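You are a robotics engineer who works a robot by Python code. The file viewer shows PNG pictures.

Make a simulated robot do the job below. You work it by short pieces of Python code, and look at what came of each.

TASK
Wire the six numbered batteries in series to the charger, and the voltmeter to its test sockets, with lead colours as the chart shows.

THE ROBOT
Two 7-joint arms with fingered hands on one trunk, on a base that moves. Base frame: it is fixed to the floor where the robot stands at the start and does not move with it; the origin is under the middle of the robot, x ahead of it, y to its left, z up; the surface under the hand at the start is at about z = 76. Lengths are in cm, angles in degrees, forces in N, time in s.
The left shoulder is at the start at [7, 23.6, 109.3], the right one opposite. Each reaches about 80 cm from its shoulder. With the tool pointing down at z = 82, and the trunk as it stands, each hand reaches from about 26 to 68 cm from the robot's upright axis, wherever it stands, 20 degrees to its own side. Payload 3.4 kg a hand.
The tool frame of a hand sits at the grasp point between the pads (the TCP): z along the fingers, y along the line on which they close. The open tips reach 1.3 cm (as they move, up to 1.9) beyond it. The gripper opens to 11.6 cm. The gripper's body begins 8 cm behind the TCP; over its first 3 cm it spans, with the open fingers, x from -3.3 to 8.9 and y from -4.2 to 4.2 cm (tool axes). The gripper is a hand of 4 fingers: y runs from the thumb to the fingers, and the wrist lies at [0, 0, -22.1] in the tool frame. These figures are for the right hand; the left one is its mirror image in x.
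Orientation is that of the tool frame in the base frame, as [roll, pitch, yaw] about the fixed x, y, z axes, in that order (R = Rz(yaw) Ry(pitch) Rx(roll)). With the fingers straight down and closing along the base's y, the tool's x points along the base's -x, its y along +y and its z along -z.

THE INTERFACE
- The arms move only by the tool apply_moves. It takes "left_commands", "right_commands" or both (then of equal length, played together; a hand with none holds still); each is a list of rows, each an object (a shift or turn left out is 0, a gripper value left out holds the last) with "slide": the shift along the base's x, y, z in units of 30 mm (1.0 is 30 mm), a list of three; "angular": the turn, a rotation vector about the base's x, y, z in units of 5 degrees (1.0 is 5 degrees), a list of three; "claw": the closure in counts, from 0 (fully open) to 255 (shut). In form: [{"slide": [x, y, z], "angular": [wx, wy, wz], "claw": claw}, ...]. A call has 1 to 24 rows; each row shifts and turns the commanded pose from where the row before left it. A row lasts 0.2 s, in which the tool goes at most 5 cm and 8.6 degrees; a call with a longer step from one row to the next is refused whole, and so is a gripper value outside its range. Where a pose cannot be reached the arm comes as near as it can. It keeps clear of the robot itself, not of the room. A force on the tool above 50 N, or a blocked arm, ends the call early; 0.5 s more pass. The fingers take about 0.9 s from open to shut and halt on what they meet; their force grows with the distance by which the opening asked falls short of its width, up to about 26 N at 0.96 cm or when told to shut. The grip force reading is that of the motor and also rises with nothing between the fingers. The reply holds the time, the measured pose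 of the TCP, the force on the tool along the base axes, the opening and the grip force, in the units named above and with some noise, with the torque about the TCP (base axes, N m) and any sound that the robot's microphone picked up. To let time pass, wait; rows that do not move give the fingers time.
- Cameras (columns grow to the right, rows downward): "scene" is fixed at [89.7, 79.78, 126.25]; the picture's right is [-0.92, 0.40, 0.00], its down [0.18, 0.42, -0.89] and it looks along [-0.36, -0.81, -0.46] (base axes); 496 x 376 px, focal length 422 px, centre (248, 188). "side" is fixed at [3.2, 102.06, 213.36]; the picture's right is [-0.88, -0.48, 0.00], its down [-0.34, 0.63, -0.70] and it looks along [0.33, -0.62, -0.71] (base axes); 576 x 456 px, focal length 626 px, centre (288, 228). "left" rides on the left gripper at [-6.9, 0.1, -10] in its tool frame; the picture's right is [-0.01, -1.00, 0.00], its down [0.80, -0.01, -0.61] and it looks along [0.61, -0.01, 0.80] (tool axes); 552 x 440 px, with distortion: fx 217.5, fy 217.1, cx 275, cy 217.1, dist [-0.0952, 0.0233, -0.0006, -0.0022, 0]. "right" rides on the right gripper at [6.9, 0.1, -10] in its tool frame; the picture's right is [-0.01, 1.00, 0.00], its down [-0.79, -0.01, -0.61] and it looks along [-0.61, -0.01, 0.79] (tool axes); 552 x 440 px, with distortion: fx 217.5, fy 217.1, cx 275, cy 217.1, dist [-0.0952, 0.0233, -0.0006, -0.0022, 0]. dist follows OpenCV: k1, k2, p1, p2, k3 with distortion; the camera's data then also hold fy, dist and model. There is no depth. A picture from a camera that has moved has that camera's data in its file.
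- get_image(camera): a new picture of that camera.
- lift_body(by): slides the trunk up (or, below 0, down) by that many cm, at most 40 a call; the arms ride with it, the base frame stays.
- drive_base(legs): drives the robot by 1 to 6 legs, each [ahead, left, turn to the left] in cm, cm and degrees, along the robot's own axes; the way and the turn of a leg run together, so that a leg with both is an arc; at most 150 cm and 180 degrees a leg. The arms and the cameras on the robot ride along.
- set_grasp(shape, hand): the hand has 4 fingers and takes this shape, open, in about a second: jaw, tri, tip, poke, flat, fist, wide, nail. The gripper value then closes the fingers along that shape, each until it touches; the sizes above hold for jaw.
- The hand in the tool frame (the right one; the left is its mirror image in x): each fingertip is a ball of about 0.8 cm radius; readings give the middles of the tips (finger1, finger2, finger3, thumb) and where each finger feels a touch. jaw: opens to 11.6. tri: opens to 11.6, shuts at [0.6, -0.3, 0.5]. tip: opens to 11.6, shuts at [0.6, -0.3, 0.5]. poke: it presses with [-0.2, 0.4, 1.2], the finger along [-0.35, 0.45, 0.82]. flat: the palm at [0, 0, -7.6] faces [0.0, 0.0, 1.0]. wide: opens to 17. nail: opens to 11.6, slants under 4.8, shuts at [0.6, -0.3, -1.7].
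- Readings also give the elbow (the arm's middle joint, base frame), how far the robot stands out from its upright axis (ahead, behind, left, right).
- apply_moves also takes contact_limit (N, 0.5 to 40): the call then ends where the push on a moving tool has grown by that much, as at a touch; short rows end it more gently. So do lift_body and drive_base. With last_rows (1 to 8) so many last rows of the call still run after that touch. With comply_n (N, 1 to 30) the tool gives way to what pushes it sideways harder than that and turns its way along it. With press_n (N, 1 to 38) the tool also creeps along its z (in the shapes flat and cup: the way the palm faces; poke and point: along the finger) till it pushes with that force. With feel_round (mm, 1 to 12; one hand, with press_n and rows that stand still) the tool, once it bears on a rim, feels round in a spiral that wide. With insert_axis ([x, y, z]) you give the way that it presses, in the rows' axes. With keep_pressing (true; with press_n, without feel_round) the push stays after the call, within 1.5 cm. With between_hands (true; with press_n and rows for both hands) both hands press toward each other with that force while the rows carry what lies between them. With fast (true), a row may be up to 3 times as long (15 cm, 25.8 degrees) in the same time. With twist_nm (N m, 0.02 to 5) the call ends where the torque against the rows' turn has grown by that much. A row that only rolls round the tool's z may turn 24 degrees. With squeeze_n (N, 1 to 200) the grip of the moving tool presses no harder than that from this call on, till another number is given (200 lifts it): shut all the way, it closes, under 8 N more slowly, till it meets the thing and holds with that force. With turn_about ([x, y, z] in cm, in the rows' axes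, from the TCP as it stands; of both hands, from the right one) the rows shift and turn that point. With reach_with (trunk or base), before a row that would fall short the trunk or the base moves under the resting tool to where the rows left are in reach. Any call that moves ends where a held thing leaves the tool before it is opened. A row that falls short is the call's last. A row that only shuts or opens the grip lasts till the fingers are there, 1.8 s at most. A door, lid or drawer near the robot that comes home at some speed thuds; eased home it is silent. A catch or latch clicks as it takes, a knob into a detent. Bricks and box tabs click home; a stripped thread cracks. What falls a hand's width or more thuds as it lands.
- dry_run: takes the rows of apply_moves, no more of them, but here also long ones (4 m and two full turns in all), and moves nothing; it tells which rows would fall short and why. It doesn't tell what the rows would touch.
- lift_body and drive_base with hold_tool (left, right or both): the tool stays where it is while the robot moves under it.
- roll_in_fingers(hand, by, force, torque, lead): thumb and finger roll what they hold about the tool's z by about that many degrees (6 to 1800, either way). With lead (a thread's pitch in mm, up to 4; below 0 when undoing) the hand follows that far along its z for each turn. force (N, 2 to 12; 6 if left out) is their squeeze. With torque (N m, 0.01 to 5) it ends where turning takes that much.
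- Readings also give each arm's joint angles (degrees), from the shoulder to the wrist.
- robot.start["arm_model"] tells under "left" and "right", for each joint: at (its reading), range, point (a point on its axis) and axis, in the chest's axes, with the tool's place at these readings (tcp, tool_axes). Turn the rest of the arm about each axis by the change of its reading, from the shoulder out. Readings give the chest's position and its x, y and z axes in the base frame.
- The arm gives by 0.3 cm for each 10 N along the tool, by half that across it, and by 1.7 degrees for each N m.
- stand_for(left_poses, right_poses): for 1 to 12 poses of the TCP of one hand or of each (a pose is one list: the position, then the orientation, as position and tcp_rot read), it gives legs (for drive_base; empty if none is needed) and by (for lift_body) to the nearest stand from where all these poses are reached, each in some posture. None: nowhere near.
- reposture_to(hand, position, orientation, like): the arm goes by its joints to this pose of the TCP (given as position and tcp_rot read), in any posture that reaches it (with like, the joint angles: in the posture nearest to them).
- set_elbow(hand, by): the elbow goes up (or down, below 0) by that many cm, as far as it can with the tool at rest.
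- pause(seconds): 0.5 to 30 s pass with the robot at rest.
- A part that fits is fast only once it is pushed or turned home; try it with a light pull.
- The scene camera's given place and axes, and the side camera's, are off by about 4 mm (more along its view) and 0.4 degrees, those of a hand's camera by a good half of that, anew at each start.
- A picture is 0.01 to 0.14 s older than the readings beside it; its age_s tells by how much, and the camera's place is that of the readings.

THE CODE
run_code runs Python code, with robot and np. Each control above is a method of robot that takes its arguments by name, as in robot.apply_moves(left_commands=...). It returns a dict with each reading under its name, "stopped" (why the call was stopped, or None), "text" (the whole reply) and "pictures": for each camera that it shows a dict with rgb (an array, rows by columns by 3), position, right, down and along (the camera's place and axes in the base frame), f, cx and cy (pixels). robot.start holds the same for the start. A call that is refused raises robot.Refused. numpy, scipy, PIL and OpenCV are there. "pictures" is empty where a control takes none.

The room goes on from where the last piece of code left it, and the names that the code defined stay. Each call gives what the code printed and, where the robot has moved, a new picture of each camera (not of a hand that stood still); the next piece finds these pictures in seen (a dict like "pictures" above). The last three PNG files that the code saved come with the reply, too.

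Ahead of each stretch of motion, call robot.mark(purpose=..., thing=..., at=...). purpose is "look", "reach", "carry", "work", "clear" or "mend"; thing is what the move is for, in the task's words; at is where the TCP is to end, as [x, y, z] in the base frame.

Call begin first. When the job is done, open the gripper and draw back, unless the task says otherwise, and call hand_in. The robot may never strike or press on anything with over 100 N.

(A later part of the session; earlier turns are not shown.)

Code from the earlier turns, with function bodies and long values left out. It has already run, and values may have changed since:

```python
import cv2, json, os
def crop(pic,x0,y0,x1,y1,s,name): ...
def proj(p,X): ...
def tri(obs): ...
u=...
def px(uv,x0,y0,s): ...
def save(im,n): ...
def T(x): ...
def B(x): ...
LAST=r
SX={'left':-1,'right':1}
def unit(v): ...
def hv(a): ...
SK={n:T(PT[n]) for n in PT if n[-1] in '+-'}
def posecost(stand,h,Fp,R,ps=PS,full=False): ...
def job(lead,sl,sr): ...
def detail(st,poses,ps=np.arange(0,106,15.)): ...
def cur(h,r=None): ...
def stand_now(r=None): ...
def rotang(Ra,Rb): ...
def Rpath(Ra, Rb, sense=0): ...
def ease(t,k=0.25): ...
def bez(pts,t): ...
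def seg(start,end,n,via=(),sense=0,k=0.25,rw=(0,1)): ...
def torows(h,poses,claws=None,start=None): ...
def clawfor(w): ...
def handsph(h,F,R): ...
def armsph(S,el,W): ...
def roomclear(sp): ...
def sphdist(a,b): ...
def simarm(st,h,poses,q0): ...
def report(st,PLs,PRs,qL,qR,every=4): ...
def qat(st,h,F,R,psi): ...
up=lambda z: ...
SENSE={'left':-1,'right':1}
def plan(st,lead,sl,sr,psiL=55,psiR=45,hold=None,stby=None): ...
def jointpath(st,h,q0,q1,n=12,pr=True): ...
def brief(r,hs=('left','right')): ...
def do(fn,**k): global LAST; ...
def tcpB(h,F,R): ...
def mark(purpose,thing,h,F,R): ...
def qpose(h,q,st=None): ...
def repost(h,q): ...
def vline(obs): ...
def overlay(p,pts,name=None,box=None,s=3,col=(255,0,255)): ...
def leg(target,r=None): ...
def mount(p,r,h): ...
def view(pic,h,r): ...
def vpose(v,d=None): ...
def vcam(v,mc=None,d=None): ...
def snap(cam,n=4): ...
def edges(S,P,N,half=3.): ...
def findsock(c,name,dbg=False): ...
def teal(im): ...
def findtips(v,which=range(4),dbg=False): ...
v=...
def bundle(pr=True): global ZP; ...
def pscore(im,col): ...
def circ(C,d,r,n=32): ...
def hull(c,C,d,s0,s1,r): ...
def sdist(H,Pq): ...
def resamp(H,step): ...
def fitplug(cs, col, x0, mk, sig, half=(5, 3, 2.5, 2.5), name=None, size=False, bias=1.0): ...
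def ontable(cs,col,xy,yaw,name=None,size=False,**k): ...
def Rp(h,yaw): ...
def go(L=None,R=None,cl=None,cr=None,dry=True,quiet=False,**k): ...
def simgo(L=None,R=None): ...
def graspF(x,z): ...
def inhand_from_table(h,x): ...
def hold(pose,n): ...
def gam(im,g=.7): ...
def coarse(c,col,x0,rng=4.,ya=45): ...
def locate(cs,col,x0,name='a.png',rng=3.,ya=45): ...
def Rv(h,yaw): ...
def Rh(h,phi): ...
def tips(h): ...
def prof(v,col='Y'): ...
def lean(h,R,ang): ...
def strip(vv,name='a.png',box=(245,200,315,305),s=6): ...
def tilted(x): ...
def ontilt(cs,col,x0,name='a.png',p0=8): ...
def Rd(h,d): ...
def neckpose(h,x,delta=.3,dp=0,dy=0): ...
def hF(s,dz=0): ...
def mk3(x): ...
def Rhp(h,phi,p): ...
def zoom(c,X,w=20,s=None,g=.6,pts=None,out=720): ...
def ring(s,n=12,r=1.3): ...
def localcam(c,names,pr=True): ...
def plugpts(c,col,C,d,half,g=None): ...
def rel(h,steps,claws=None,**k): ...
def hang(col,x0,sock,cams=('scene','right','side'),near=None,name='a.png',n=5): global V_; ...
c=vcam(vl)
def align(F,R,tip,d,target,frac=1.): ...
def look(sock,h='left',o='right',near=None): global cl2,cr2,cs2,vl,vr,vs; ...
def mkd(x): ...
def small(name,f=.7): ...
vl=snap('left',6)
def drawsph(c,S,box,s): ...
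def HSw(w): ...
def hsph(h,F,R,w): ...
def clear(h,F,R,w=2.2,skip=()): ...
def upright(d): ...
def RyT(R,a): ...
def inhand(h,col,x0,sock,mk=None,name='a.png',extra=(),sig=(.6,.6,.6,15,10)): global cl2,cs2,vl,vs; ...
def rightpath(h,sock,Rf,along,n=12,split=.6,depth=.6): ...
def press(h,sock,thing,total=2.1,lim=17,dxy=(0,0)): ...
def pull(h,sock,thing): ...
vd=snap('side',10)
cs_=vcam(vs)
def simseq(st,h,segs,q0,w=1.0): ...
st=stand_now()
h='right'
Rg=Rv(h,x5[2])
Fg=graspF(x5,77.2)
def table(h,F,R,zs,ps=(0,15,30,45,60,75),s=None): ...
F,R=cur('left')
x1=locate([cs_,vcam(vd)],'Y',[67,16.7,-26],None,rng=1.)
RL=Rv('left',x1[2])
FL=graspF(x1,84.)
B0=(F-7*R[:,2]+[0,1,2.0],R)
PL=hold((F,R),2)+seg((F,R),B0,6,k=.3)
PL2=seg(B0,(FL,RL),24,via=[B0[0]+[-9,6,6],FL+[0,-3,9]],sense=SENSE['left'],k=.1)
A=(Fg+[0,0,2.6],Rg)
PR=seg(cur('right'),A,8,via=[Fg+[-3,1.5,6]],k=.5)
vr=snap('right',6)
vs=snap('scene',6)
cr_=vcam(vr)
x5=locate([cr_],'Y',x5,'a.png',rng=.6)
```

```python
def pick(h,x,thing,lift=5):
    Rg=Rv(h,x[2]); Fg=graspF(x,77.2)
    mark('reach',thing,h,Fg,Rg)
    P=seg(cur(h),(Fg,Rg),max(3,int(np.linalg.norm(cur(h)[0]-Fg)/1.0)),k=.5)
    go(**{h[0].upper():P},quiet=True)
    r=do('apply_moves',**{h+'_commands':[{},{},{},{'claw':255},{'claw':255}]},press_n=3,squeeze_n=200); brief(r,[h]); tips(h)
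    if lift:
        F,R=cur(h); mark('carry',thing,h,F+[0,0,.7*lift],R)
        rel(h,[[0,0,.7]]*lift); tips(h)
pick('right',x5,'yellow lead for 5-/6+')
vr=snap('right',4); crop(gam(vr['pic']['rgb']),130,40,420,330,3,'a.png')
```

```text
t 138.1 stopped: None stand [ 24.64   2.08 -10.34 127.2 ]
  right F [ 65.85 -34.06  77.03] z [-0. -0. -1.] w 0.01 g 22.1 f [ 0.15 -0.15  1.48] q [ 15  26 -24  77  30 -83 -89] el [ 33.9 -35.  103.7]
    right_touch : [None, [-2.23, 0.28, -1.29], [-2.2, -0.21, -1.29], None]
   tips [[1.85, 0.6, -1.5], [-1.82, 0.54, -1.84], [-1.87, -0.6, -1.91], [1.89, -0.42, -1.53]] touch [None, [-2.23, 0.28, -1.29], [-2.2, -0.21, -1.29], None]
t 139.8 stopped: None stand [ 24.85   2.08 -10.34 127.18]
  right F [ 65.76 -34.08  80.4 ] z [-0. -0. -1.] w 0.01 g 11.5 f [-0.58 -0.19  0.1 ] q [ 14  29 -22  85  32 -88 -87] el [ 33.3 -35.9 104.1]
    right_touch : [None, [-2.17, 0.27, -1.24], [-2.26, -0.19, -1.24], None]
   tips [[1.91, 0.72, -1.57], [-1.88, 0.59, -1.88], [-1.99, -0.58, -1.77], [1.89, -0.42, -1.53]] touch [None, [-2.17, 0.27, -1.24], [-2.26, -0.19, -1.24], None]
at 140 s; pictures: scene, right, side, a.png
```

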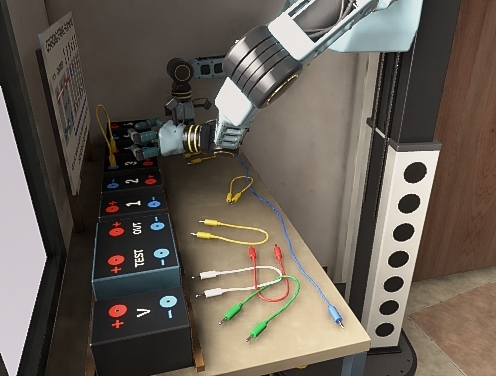

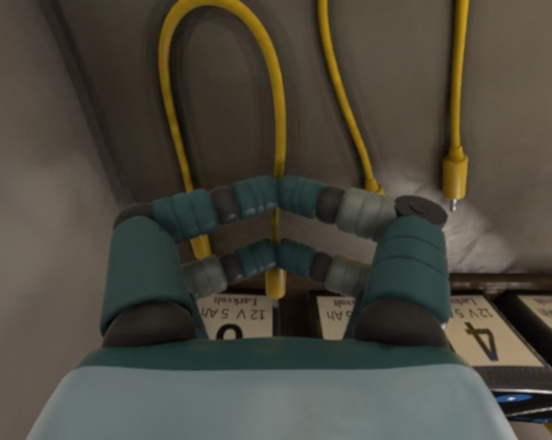

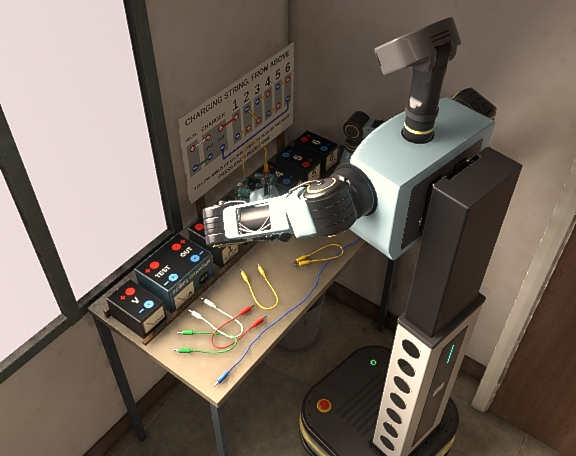

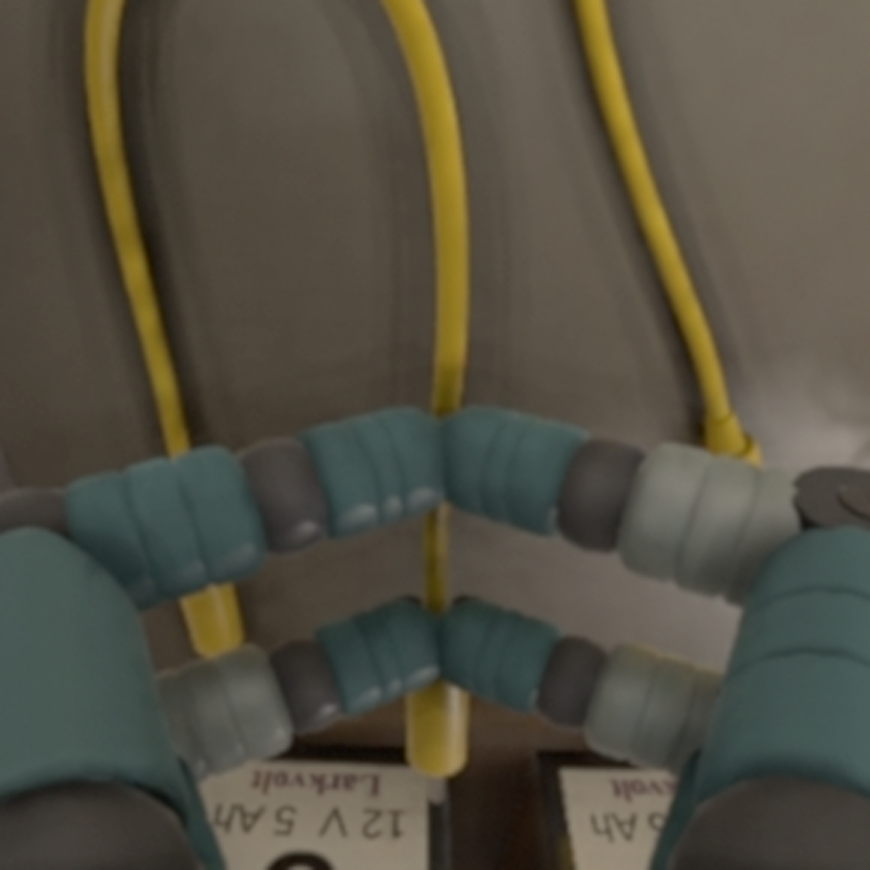

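```python
F,R=cur('right'); Fg=graspF(x5,77.2)
mark('mend','yellow lead for 5-/6+: grip the neck deeper','right',Fg,R)
P=seg((F,R),(Fg+[0,0,.45],R),4,k=.4)
go(R=P+[P[-1]]*2+[(Fg,R)],cr=[None]*4+[clawfor(2.2)]*3,quiet=True)
r=do('apply_moves',right_commands=[{}]*4,press_n=4); brief(r,['right']); tips('right')
vr=snap('right',6); cr_=vcam(vr)
x5=locate([cr_],'Y',x5,'a.png',rng=.6); print(graspF(x5,77.2),cur('right')[0])
```

```text
t 143.6 stopped: None stand [ 24.63   2.08 -10.34 127.19]
  right F [ 65.89 -34.36  76.99] z [ 0. -0. -1.] w 2.22 g 0.1 f [-0.05 -0.18  2.19] q [ 15  27 -24  77  30 -82 -89] el [ 34.  -35.  103.8]
    right_touch : [[1.98, 1.69, -0.79], [-1.78, 1.68, -0.82], [-1.71, -1.71, -0.78], [2.05, -1.66, -0.82]]
   tips [[1.88, 1.94, -1.78], [-1.99, 1.87, -1.78], [-1.88, -1.87, -1.65], [1.87, -1.92, -1.82]] touch [[1.98, 1.69, -0.79], [-1.78, 1.68, -0.82], [-1.71, -1.71, -0.78], [2.05, -1.66, -0.82]]
fit [ 68.07 -34.23   4.1 ] bias -0.44 n [100] rms 0.21 
[ 65.88 -34.38  77.2 ] [ 65.89 -34.36  76.99]
at 144 s; pictures: scene, right, side, a.png
```

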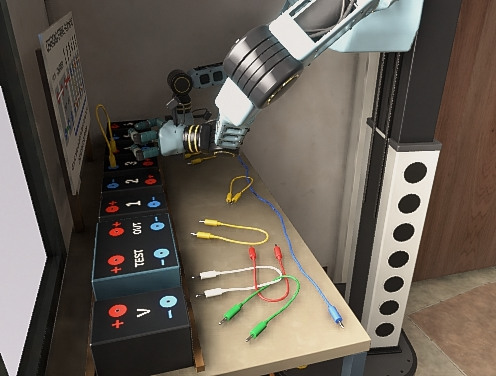

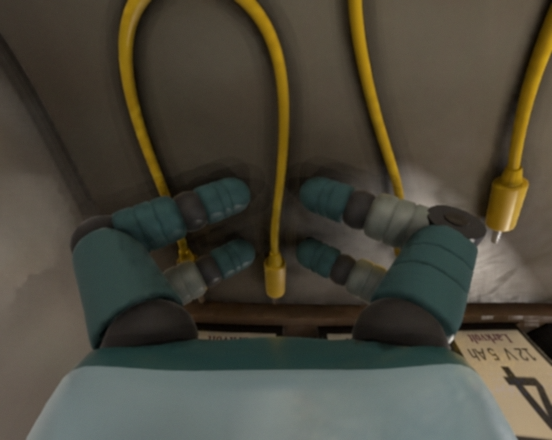

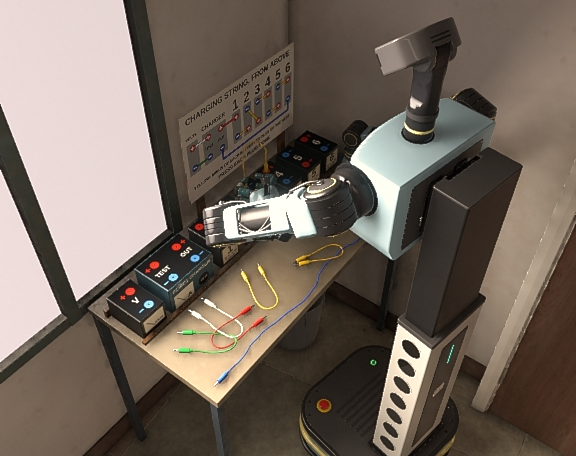

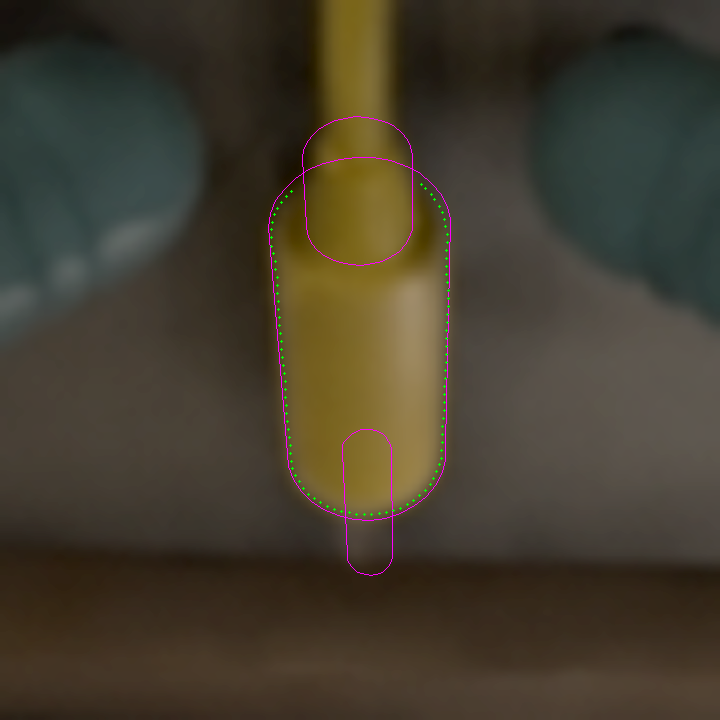

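```python
r=do('apply_moves',right_commands=[{},{'claw':255},{'claw':255}],press_n=4,squeeze_n=200); brief(r,['right']); tips('right')
vr=snap('right',6); crop(gam(vr['pic']['rgb']),205,160,345,310,6,'a.png')
```

```text
t 144.9 stopped: None stand [ 24.67   2.06 -10.34 127.18]
  right F [ 65.93 -34.38  77.  ] z [ 0. -0. -1.] w 0.0 g 0.0 f [-0.03 -0.32  4.21] q [ 15  27 -24  77  30 -82 -89] el [ 33.9 -35.1 104. ]
    right_touch : [None, [-1.89, 0.38, -1.19], [-1.89, -0.37, -1.15], None]
   tips [[1.95, 0.9, -1.61], [-1.86, 0.89, -1.75], [-1.91, -0.9, -1.67], [1.93, -0.59, -1.7]] touch [None, [-1.89, 0.38, -1.19], [-1.89, -0.37, -1.15], None]
at 145 s; pictures: scene, right, side, a.png
```

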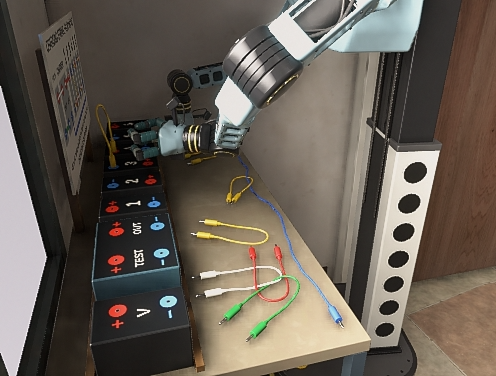

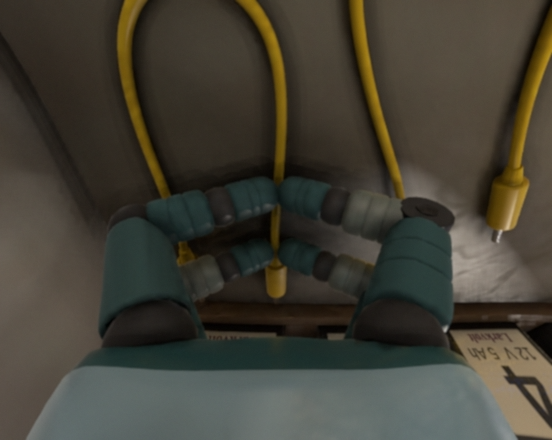

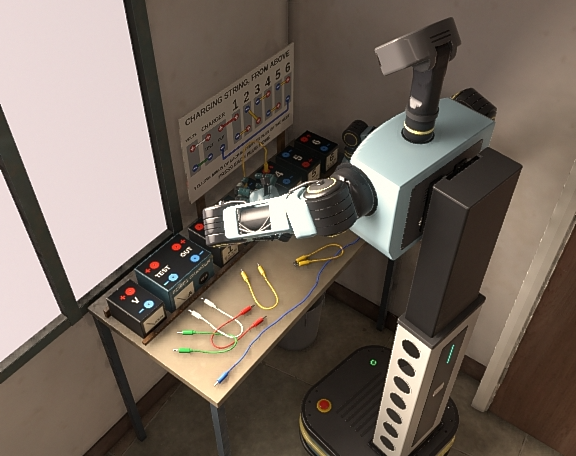

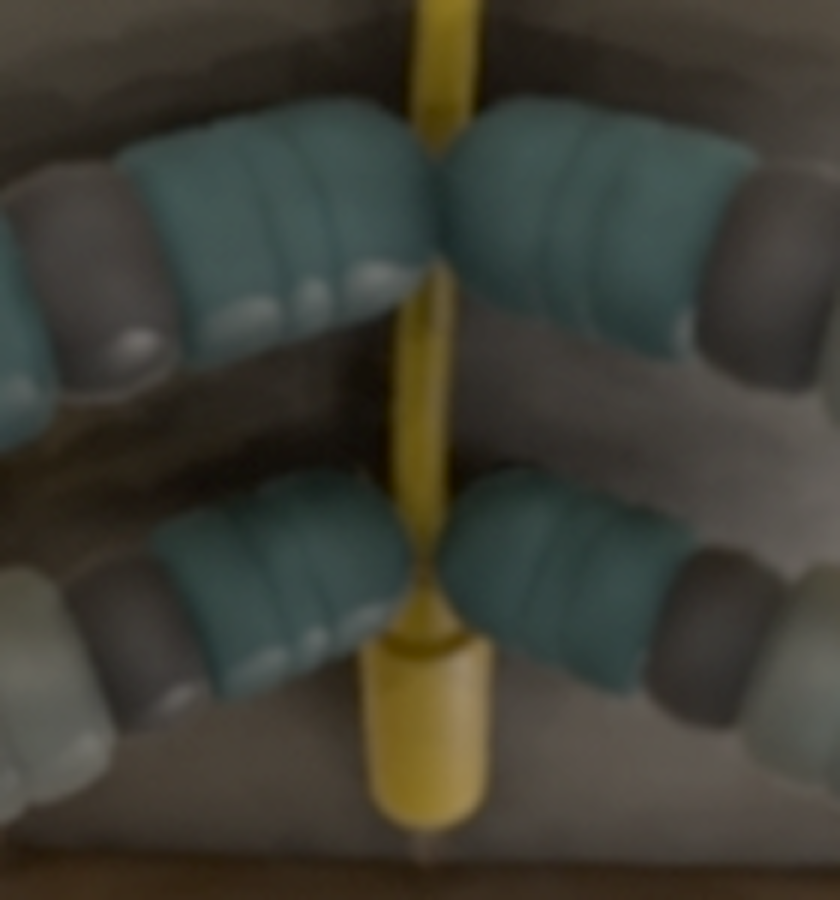

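```python
r=do('pause',seconds=0.6); brief(r,['right']); tips('right')
vr2=snap('right',6); crop(gam(vr2['pic']['rgb']),205,160,345,310,6,'a.png')
```

```text
t 145.5 stopped: None stand [ 24.78   2.12 -10.34 127.26]
  right F [ 65.94 -34.37  76.99] z [-0. -0. -1.] w 0.0 g 9.8 f [-0.41  0.04  5.1 ] q [ 16  27 -24  77  31 -82 -89] el [ 34.  -35.2 103.6]
    right_touch : [None, [-2.17, 0.21, -1.59], [-2.07, -0.2, -1.61], None]
   tips [[1.83, 0.67, -1.75], [-1.89, 0.68, -1.92], [-1.92, -0.74, -1.74], [1.87, -0.4, -1.71]] touch [None, [-2.17, 0.21, -1.59], [-2.07, -0.2, -1.61], None]
at 146 s; pictures: scene, side, a.png
```

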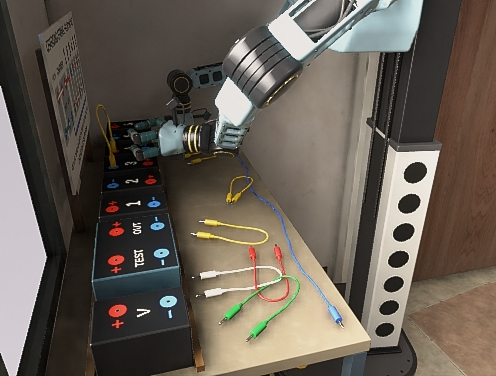

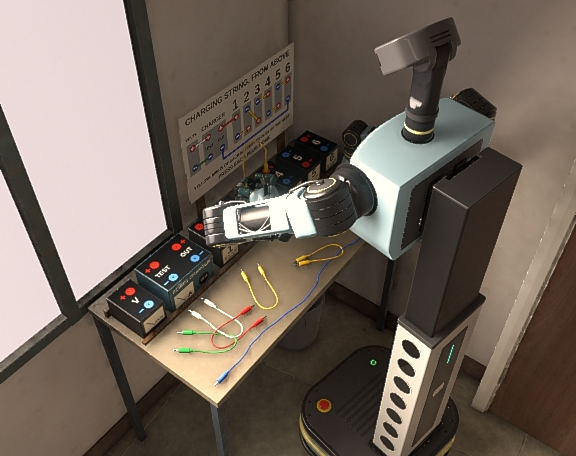

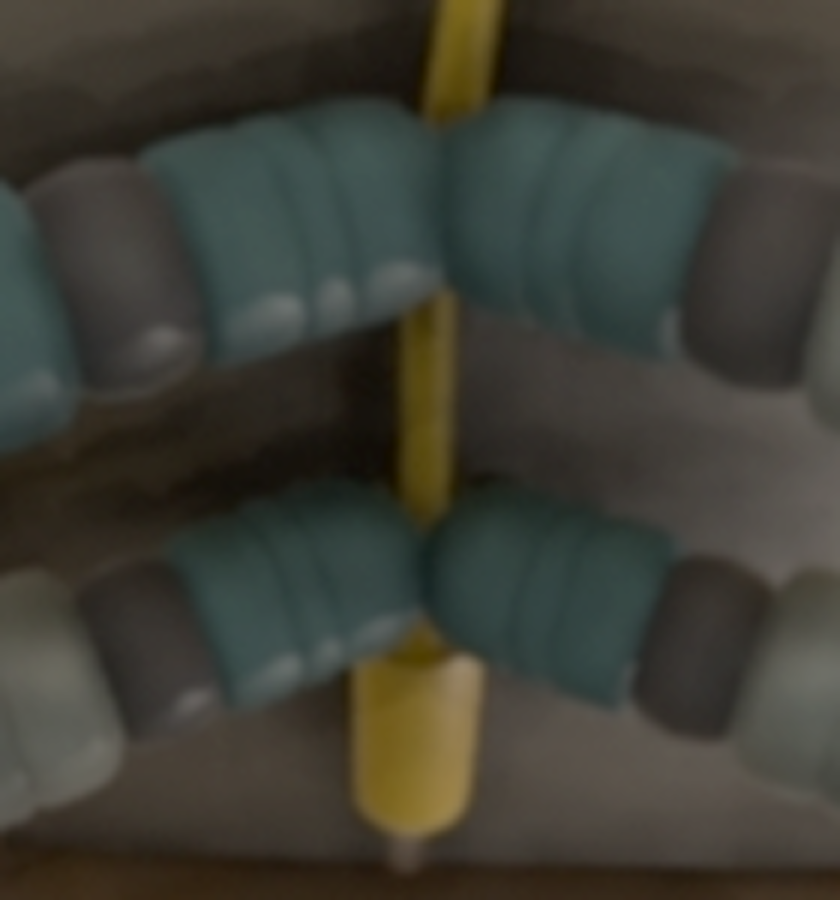

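```python
F,R=cur('right'); mark('carry','yellow lead for 5-/6+','right',F+[0,0,4],R)
rel('right',[[0,0,.5],[0,0,.7],[0,0,.8],[0,0,1],[0,0,1]]); tips('right')
def held(h,col,name='a.png',cams=(),x0=None):
    F,R=cur(h); v=snap(h,6); cs=[vcam(v)]+[vcam(snap(c,6)) for c in cams]; sx=-SX[h]
    def mk(x): return F+R@np.array([sx*x[0],x[1],x[2]]),R@unit([sx,x[3]/57.3,x[4]/57.3])
    x=fitplug(cs,col,[2.3,0,.1,0,0] if x0 is None else x0,mk,[.3,.3,.3,10,12],half=(4,3,2,2),name=name)
    C,d=mk(x); print('held: along %.2f  neck y %.2f z %.2f  tip y %.2f z %.2f'%(x[0],x[1]-x[0]*x[3]/57.3,x[2]-x[0]*x[4]/57.3,x[1]+3*x[3]/57.3,x[2]+3*x[4]/57.3))
    return x
xh=held('right','Y')
```

```text
t 147.1 stopped: None stand [ 24.81   2.07 -10.34 127.26]
  right F [ 65.77 -34.35  80.69] z [ 0. -0. -1.] w 0.0 g 5.6 f [ 0.37 -0.45 -0.1 ] q [ 15  29 -22  85  32 -88 -87] el [ 33.4 -36.4 104.3]
    right_touch : [None, [-2.06, 0.25, -1.48], [-2.11, -0.31, -1.53], None]
   tips [[1.86, 0.83, -1.76], [-1.85, 0.8, -1.85], [-1.86, -0.79, -1.71], [1.87, -0.4, -1.71]] touch [None, [-2.06, 0.25, -1.48], [-2.11, -0.31, -1.53], None]
fit [ 2.17  0.06  0.61 -1.07  1.67] bias -0.11 n [66] rms 0.14 
held: along 2.17  neck y 0.10 z 0.55  tip y -0.00 z 0.70
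at 147 s; pictures: scene, right, side, a.png
```

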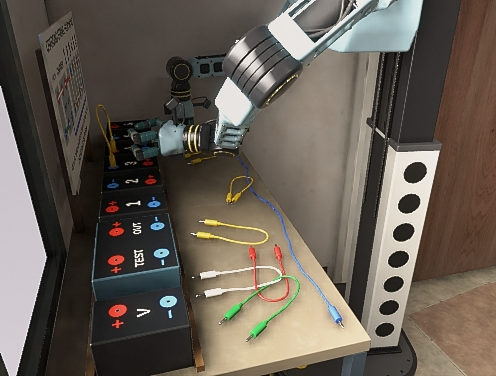

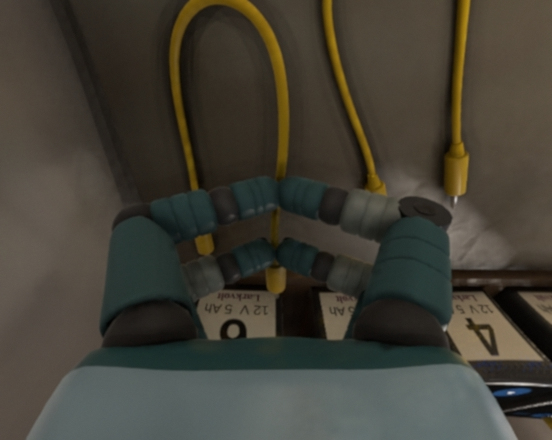

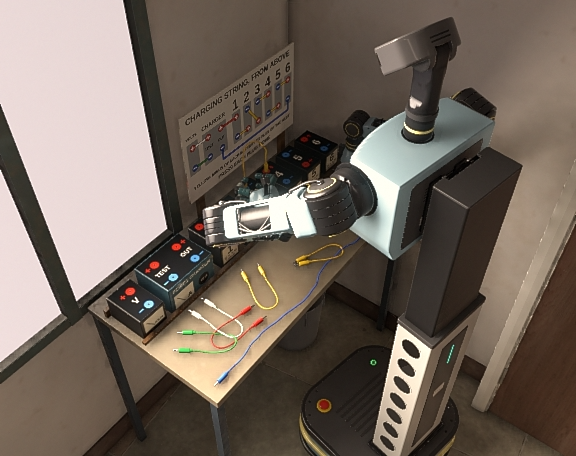

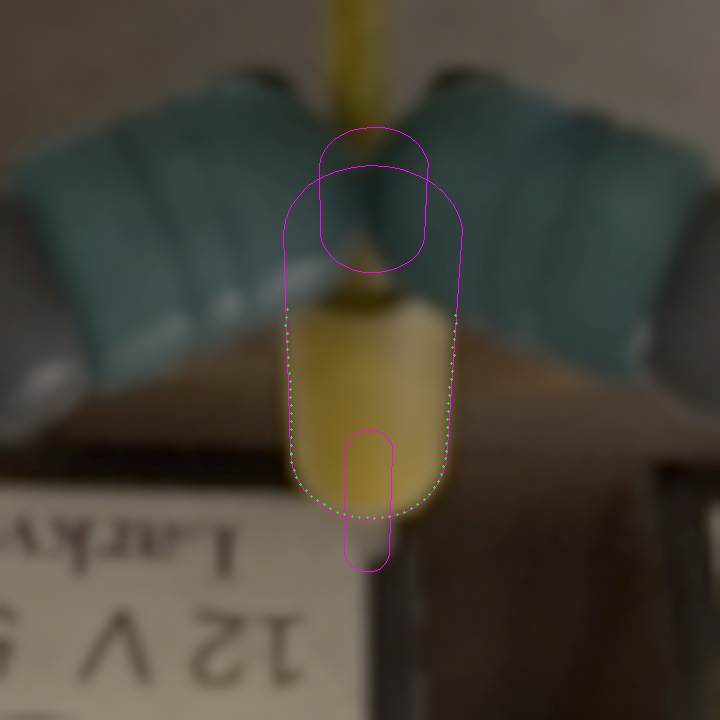

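```python
h='right'; F,R=cur(h)
Hh=(np.array([73,-32,102.5]),Rhp(h,5,14))
P=seg((F,R),(F+[0,0,5],R),2,k=0)
P=P+seg(P[-1],Hh,22,via=[F+[0,-.5,19]],sense=SENSE[h],k=0.05)
print(max(rotang(a[1],b[1]) for a,b in zip(P[:-1],P[1:])))
simseq(stand_now(),h,[('flip',P)],LAST[h+'_joint angles']); simgo(R=P)
mark('carry','yellow lead for 5-/6+','right',*Hh)
go(R=P); tips(h)
vr=snap('right',6); vl=snap('left',6); vs=snap('scene',6)
crop(gam(vr['pic']['rgb']),100,120,450,360,3.5,'a.png'); crop(gam(vl['pic']['rgb']),352,0,552,300,4,'b.png'); crop(gam(vs['pic']['rgb']),90,40,240,180,7,'c.png')
```

```text
9.285277535874819
   flip q [ -1 -17  21 119  38 -56  38] psi -24..37 m 5 j 8 arm {'wall': 1.0} hand {}
L q [  61   28 -119   92  -47  -71 -141] psi 109..109 margin 28 jump 0 el [ 59  31 114] arm {} hand {}
R q [ -1 -17  21 119  38 -56  38] psi 37..-24 margin 5 jump 8 el [ 31 -16 101] arm {'wall': 1.0} hand {}
   between arms 21.3
Traceback (most recent call last):
  File "code99", line 8, in <module>
    go(R=P); tips(h)
    ~~^^^^^
  File "code25", line 13, in go
    r=do('apply_moves',**args,**k)
  File "code16", line 12, in do
    LAST=getattr(robot,fn)(**k); return LAST
Refused: row 4 steps farther than a row can; nothing moved
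at 147 s; pictures: scene, side
```

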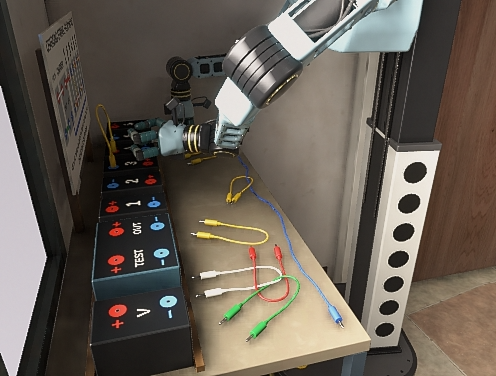

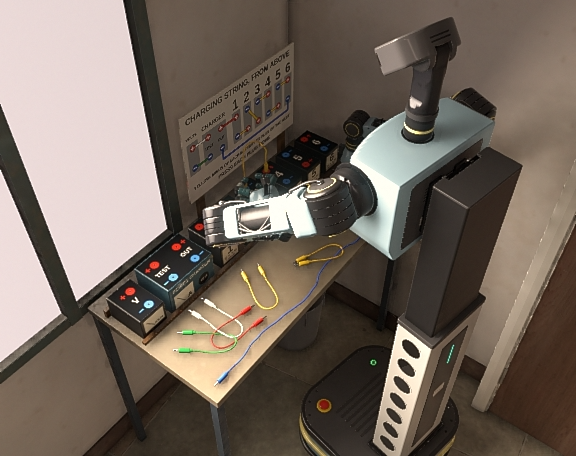

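```python
P=seg((F,R),Hh,24,via=[F+[0,0,17]],sense=SENSE[h],k=0.02)
print(max(rotang(a[1],b[1]) for a,b in zip([(F,R)]+P[:-1],P)))
o=simarm(stand_now(),h,P,LAST[h+'_joint angles']); print([round(float(roomclear(x['arm'])['wall']),1) for x in o])
assert min(roomclear(x['arm'])['wall'] for x in o)>1.3
mark('carry','yellow lead for 5-/6+','right',*Hh)
go(R=P); tips(h)
vr=snap('right',6); vl=snap('left',6); vs=snap('scene',6)
crop(gam(vr['pic']['rgb']),100,120,450,360,3.5,'a.png'); crop(gam(vl['pic']['rgb']),352,0,552,300,4,'b.png'); crop(gam(vs['pic']['rgb']),90,40,240,180,7,'c.png')
```

```text
8.251195072452441
[2.3, 2.5, 2.9, 3.6, 4.5, 5.5, 6.5, 7.5, 8.6, 9.1, 9.5, 9.9, 10.3, 10.7, 11.1, 11.4, 11.8, 12.0, 12.0, 11.9, 11.8, 11.7, 11.6, 11.6]
t 152.5 stopped: None stand [ 24.79   2.15 -10.34 127.27]
  right F [ 73.17 -32.   102.5 ] z [ 0.97  0.08 -0.25] w 0.0 g 8.7 f [-0.86 -0.33  0.  ] q [ -3 -10  17 120  38 -52  46] el [ 28.8 -18.4 100. ]
   tips [[1.86, 0.83, -1.76], [-1.91, 0.6, -1.9], [-1.99, -0.6, -1.91], [1.87, -0.4, -1.71]] touch None
at 153 s; pictures: scene, right, side, a.png, b.png, c.png
```

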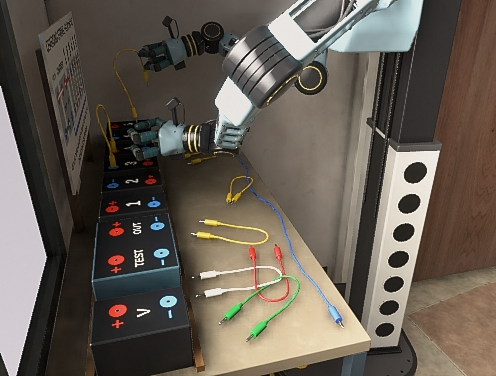

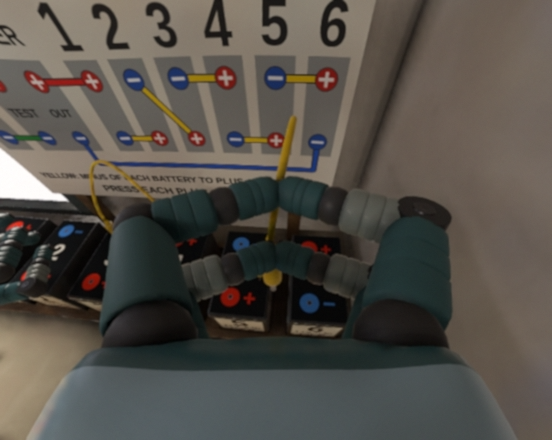

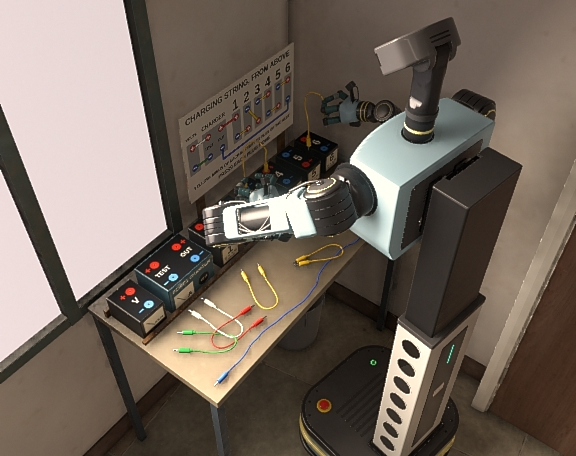

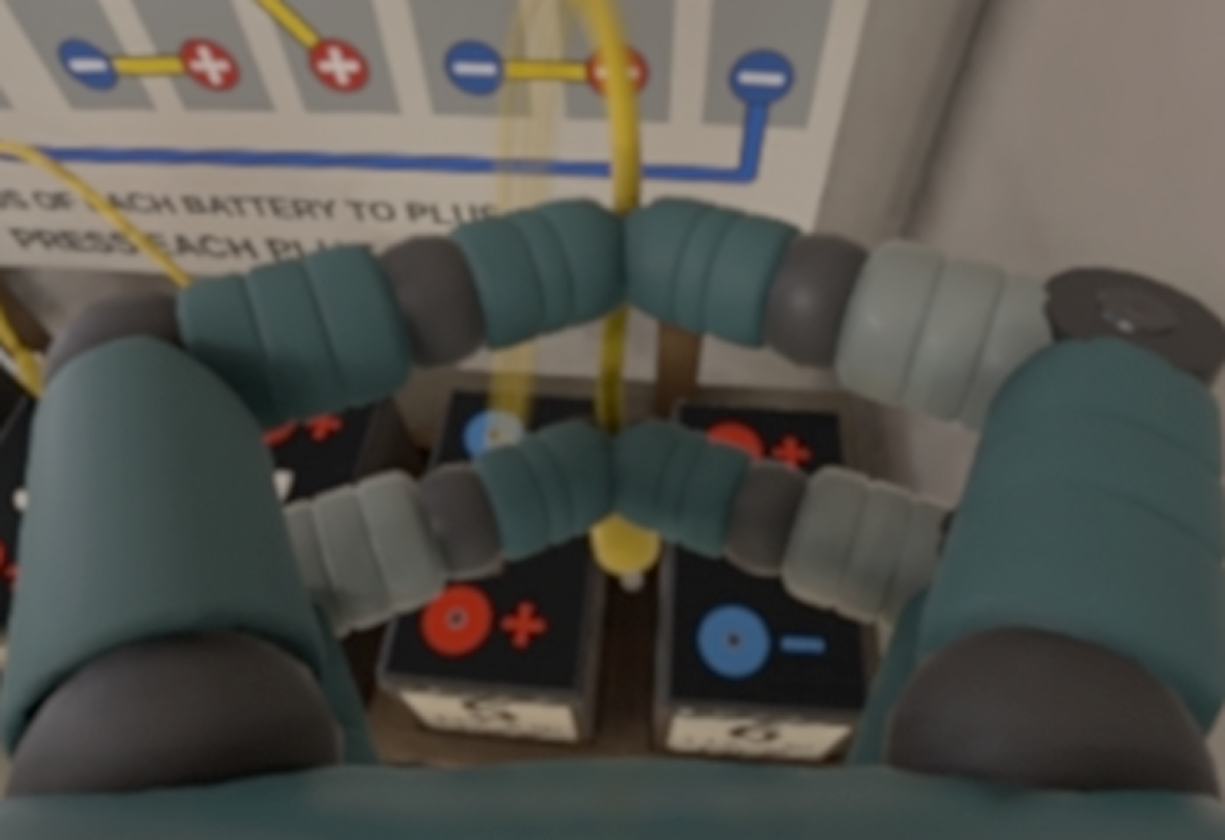

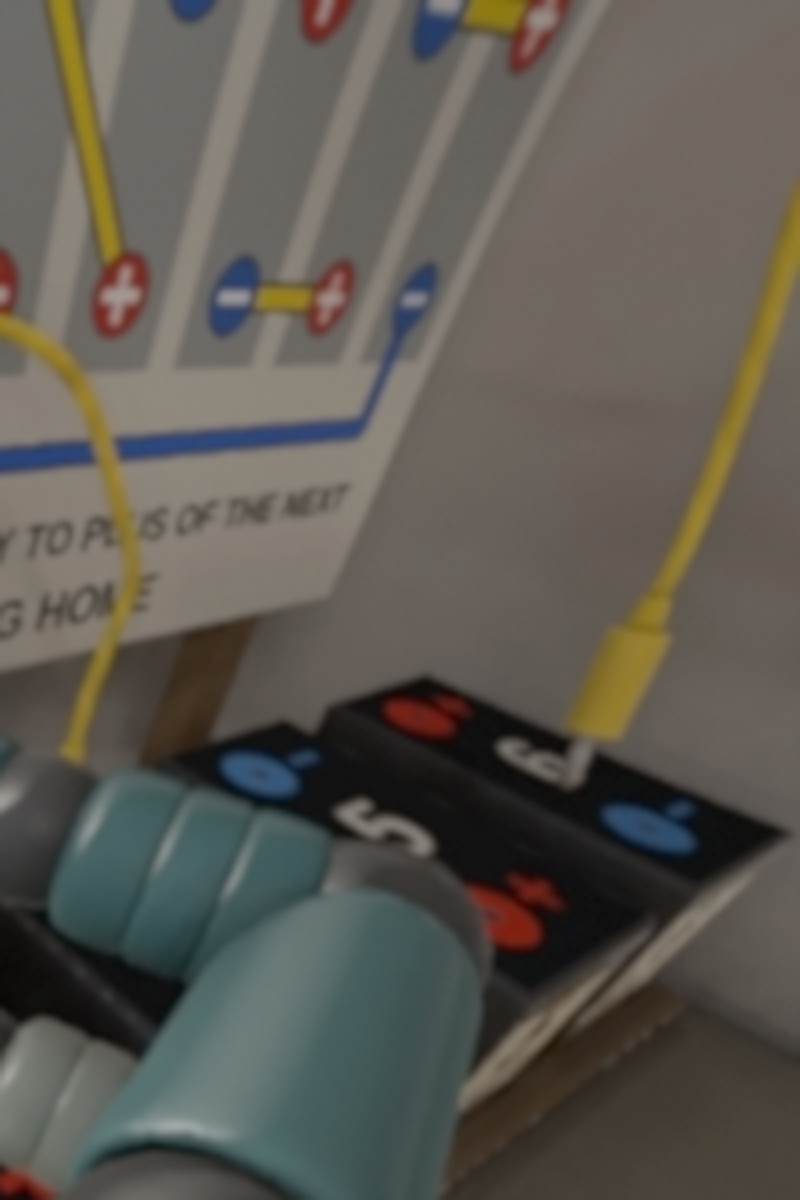

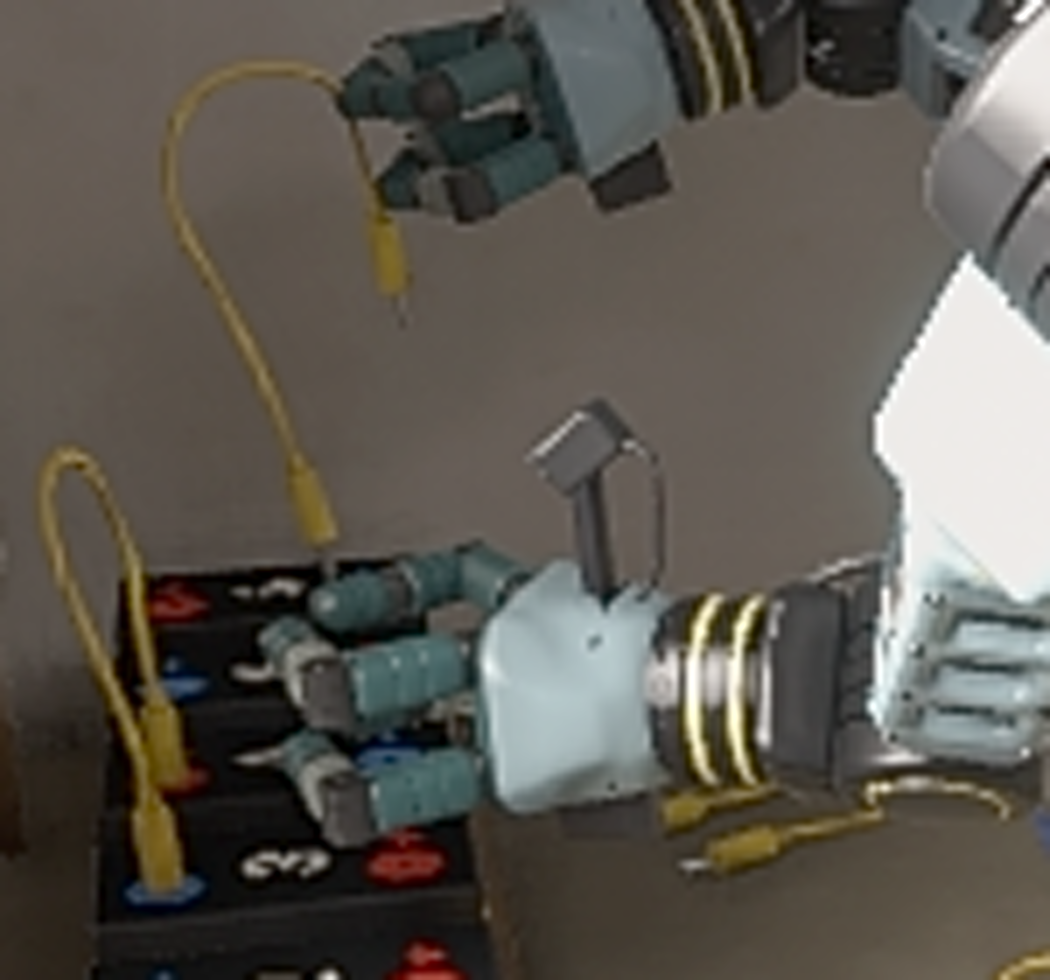

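```python
vr=snap('right',8); vl=snap('left',6); vs=snap('scene',10); vd=snap('side',8)
cr_,cl_,cs_,cd_=vcam(vr),vcam(vl),vcam(vs),vcam(vd); F,R=cur('right')
Z=[zoom(cr_,F+[0,0,1],72,g=.7)[0],zoom(cs_,F+[0,0,0],24,g=.6)[0]]; save(np.hstack(Z),'a.png')
save(zoom(cd_,F+[2,0,-4],36,g=.7)[0],'c.png')
xh=held('right','Y',name='b.png',cams=('scene','side'),x0=[2.3,0,.9,0,5]); small('b.png')
```

```text
fit [  2.35   0.2    0.87 -35.38   7.42] bias -0.15 n [38, 22, 1] rms 0.30 
held: along 2.35  neck y 1.65 z 0.56  tip y -1.66 z 1.26
at 155 s; pictures: a.png, c.png, b.png
```

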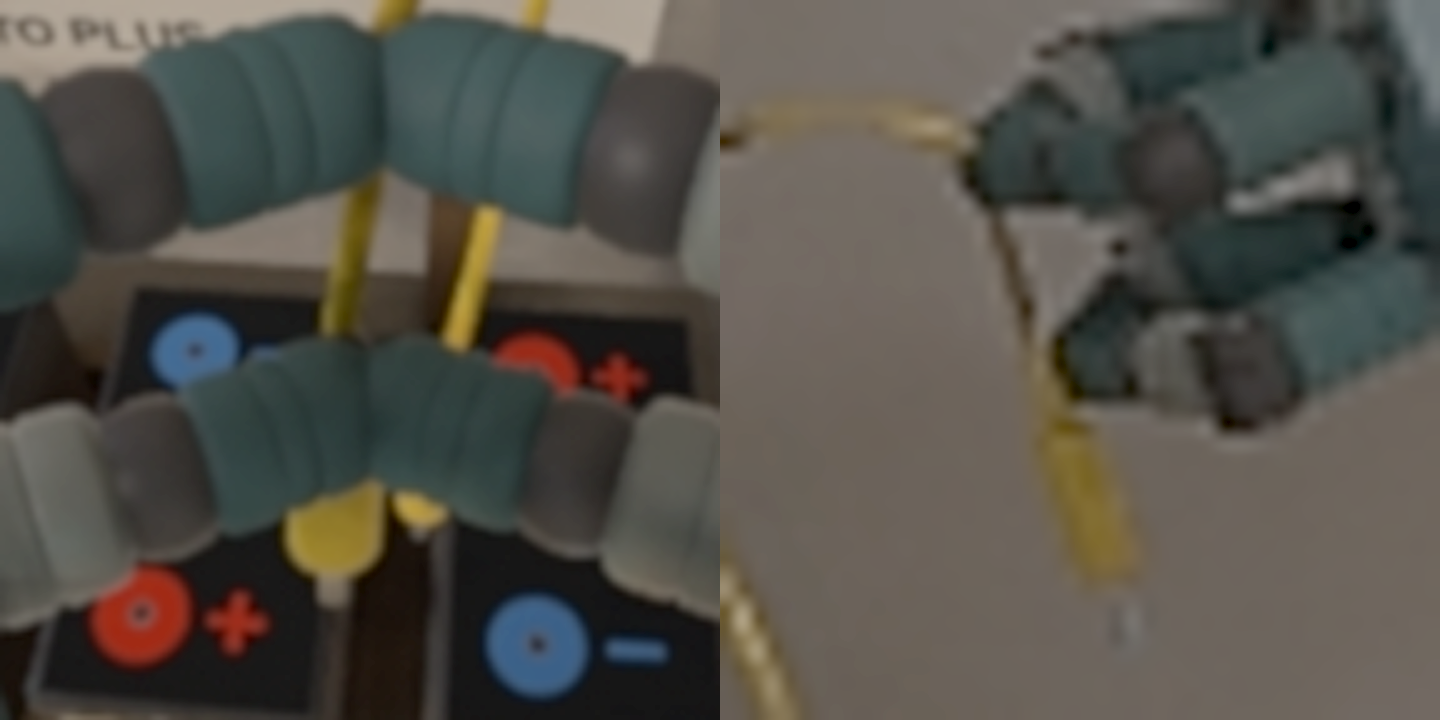

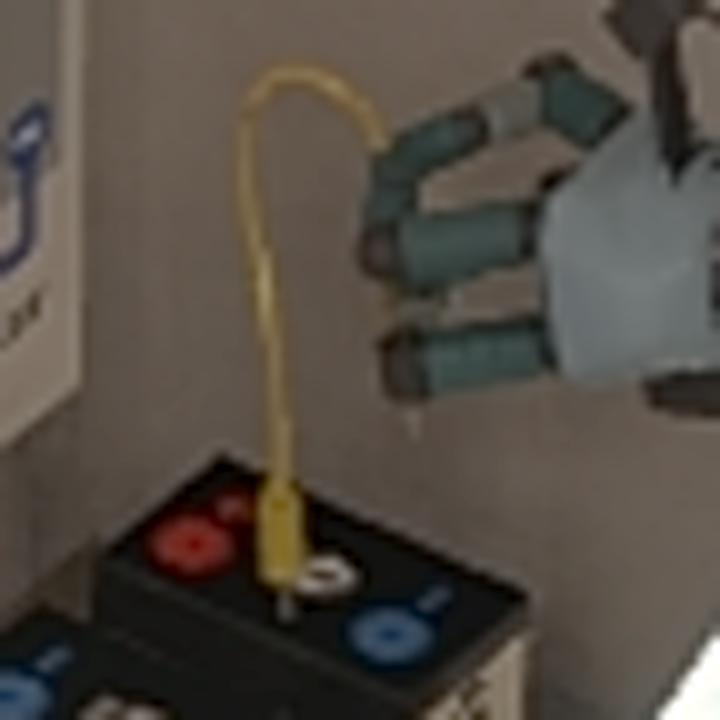

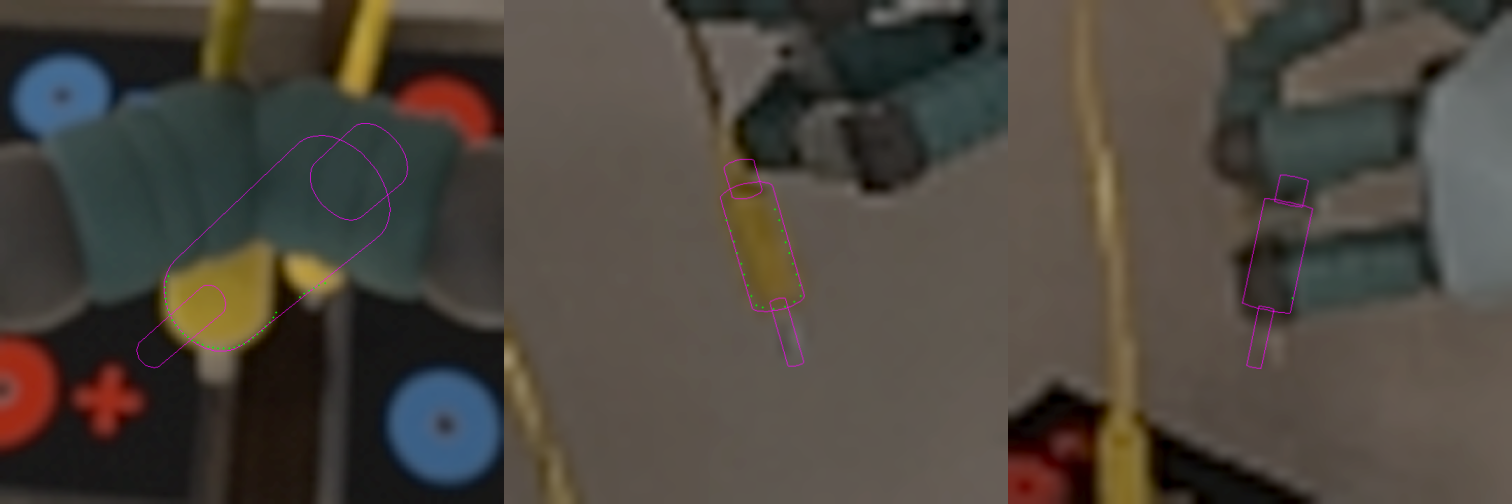

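```python
def ptri(*obs):
    X,e=tri(list(obs)); return T(X),np.round(e,1).tolist()
def unz(c,X,w,uv,out=720):
    u,v=proj(c,B(X))[0]; return px(uv,int(round(u-w)),int(round(v-w)),out//(2*w))
tp,e=ptri((cr_,unz(cr_,F+[0,0,1],72,(420,538))),(cd_,unz(cd_,F+[2,0,-4],36,(285,618)))); print('free tip',tp,tp-F,e)
th,e=ptri((cr_,unz(cr_,F+[0,0,1],72,(333,603))),(cs_,unz(cs_,F,24,(410,645)))); print('held tip',th,th-F,e)
xf=fitplug([cl_,cs_,cd_],'Y',np.r_[tp+[.4,0,3],-8,0],mk3,[1,1,1,10,10],half=(3,2.5,2,2),name='a.png'); small('a.png')
C,d=mk3(xf); print(C+3*d,C+3*d-F,d)
```

```text
free tip [ 78.15 -32.71  86.77] [  4.98  -0.72 -15.73] [[-0.1, -0.3], [0.1, 0.1]]
held tip [ 72.88 -31.5   97.42] [-0.3   0.49 -5.08] [[0.3, -1.7], [0.4, 0.1]]
fit [ 78.45 -32.77  89.83  -6.23  -2.14] bias -0.25 n [68, 21, 17] rms 0.13 
[ 78.13 -32.88  86.85] [  4.96  -0.89 -15.65] [-0.11 -0.04 -0.99]
at 155 s; pictures: a.png
```

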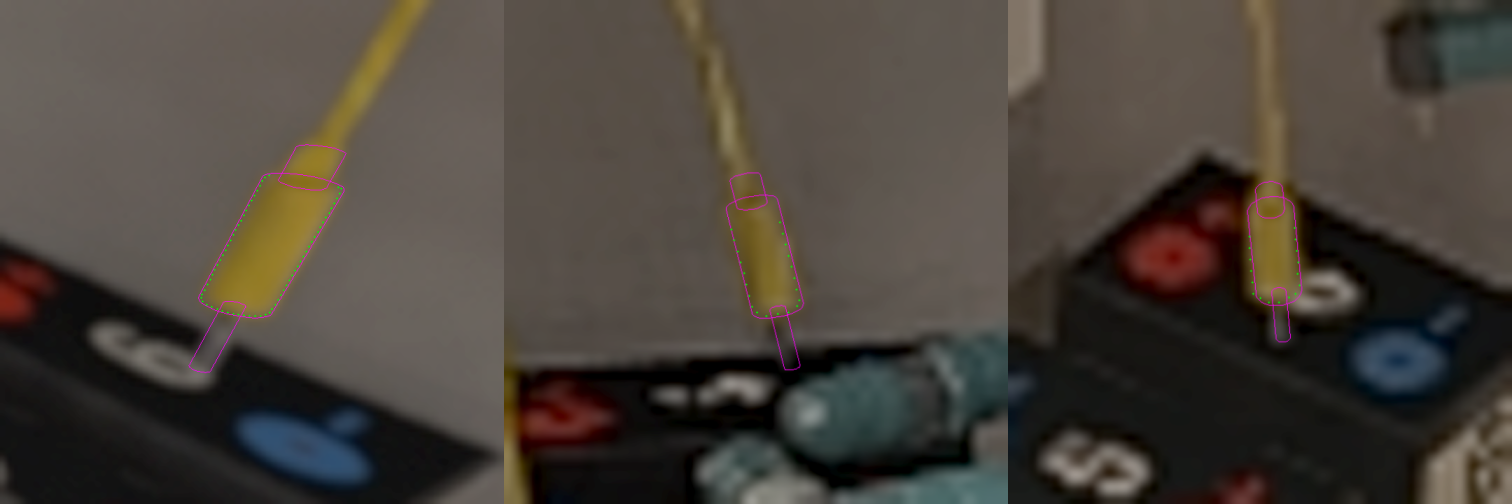

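```python
F,R=cur(h); Ft=SK['5-']+[0,0,.8]-np.array([4.96,0,-15.65])
P=seg((F,R),(Ft,R),10,k=.9)
simseq(stand_now(),h,[('hang',P)],LAST[h+'_joint angles'])
mark('carry','yellow lead: free plug over socket 5-',h,Ft,R)
go(R=P+[P[-1]]*5); tips(h)
fr=[]
for i in range(6):
    r=robot.get_image(camera='left'); fr.append((r.get('time'),r['pictures']['left']))
print([f[0] for f in fr])
c=vcam(view(fr[0][1],'left',LAST)); u,v=proj(c,B(SK['5-']+[0,0,3]))[0].astype(int)
save(np.hstack([cv2.resize(gam(f[1]['rgb'][v-50:v+35,u-30:u+30]),None,fx=4,fy=4,interpolation=cv2.INTER_CUBIC) for f in fr]),'a.png')
```

```text
hang q [  4  13 -10 109  17 -34  88] psi -20..16 m 1 j 56 arm {} hand {'chart': -1.1, 'back': 0.9}
Traceback (most recent call last):
  File "code103", line 5, in <module>
    go(R=P+[P[-1]]*5); tips(h)
    ~~^^^^^^^^^^^^^^^
  File "code25", line 13, in go
    r=do('apply_moves',**args,**k)
  File "code16", line 12, in do
    LAST=getattr(robot,fn)(**k); return LAST
Refused: row 6 steps farther than a row can; nothing moved
at 155 s; pictures: scene, side
```

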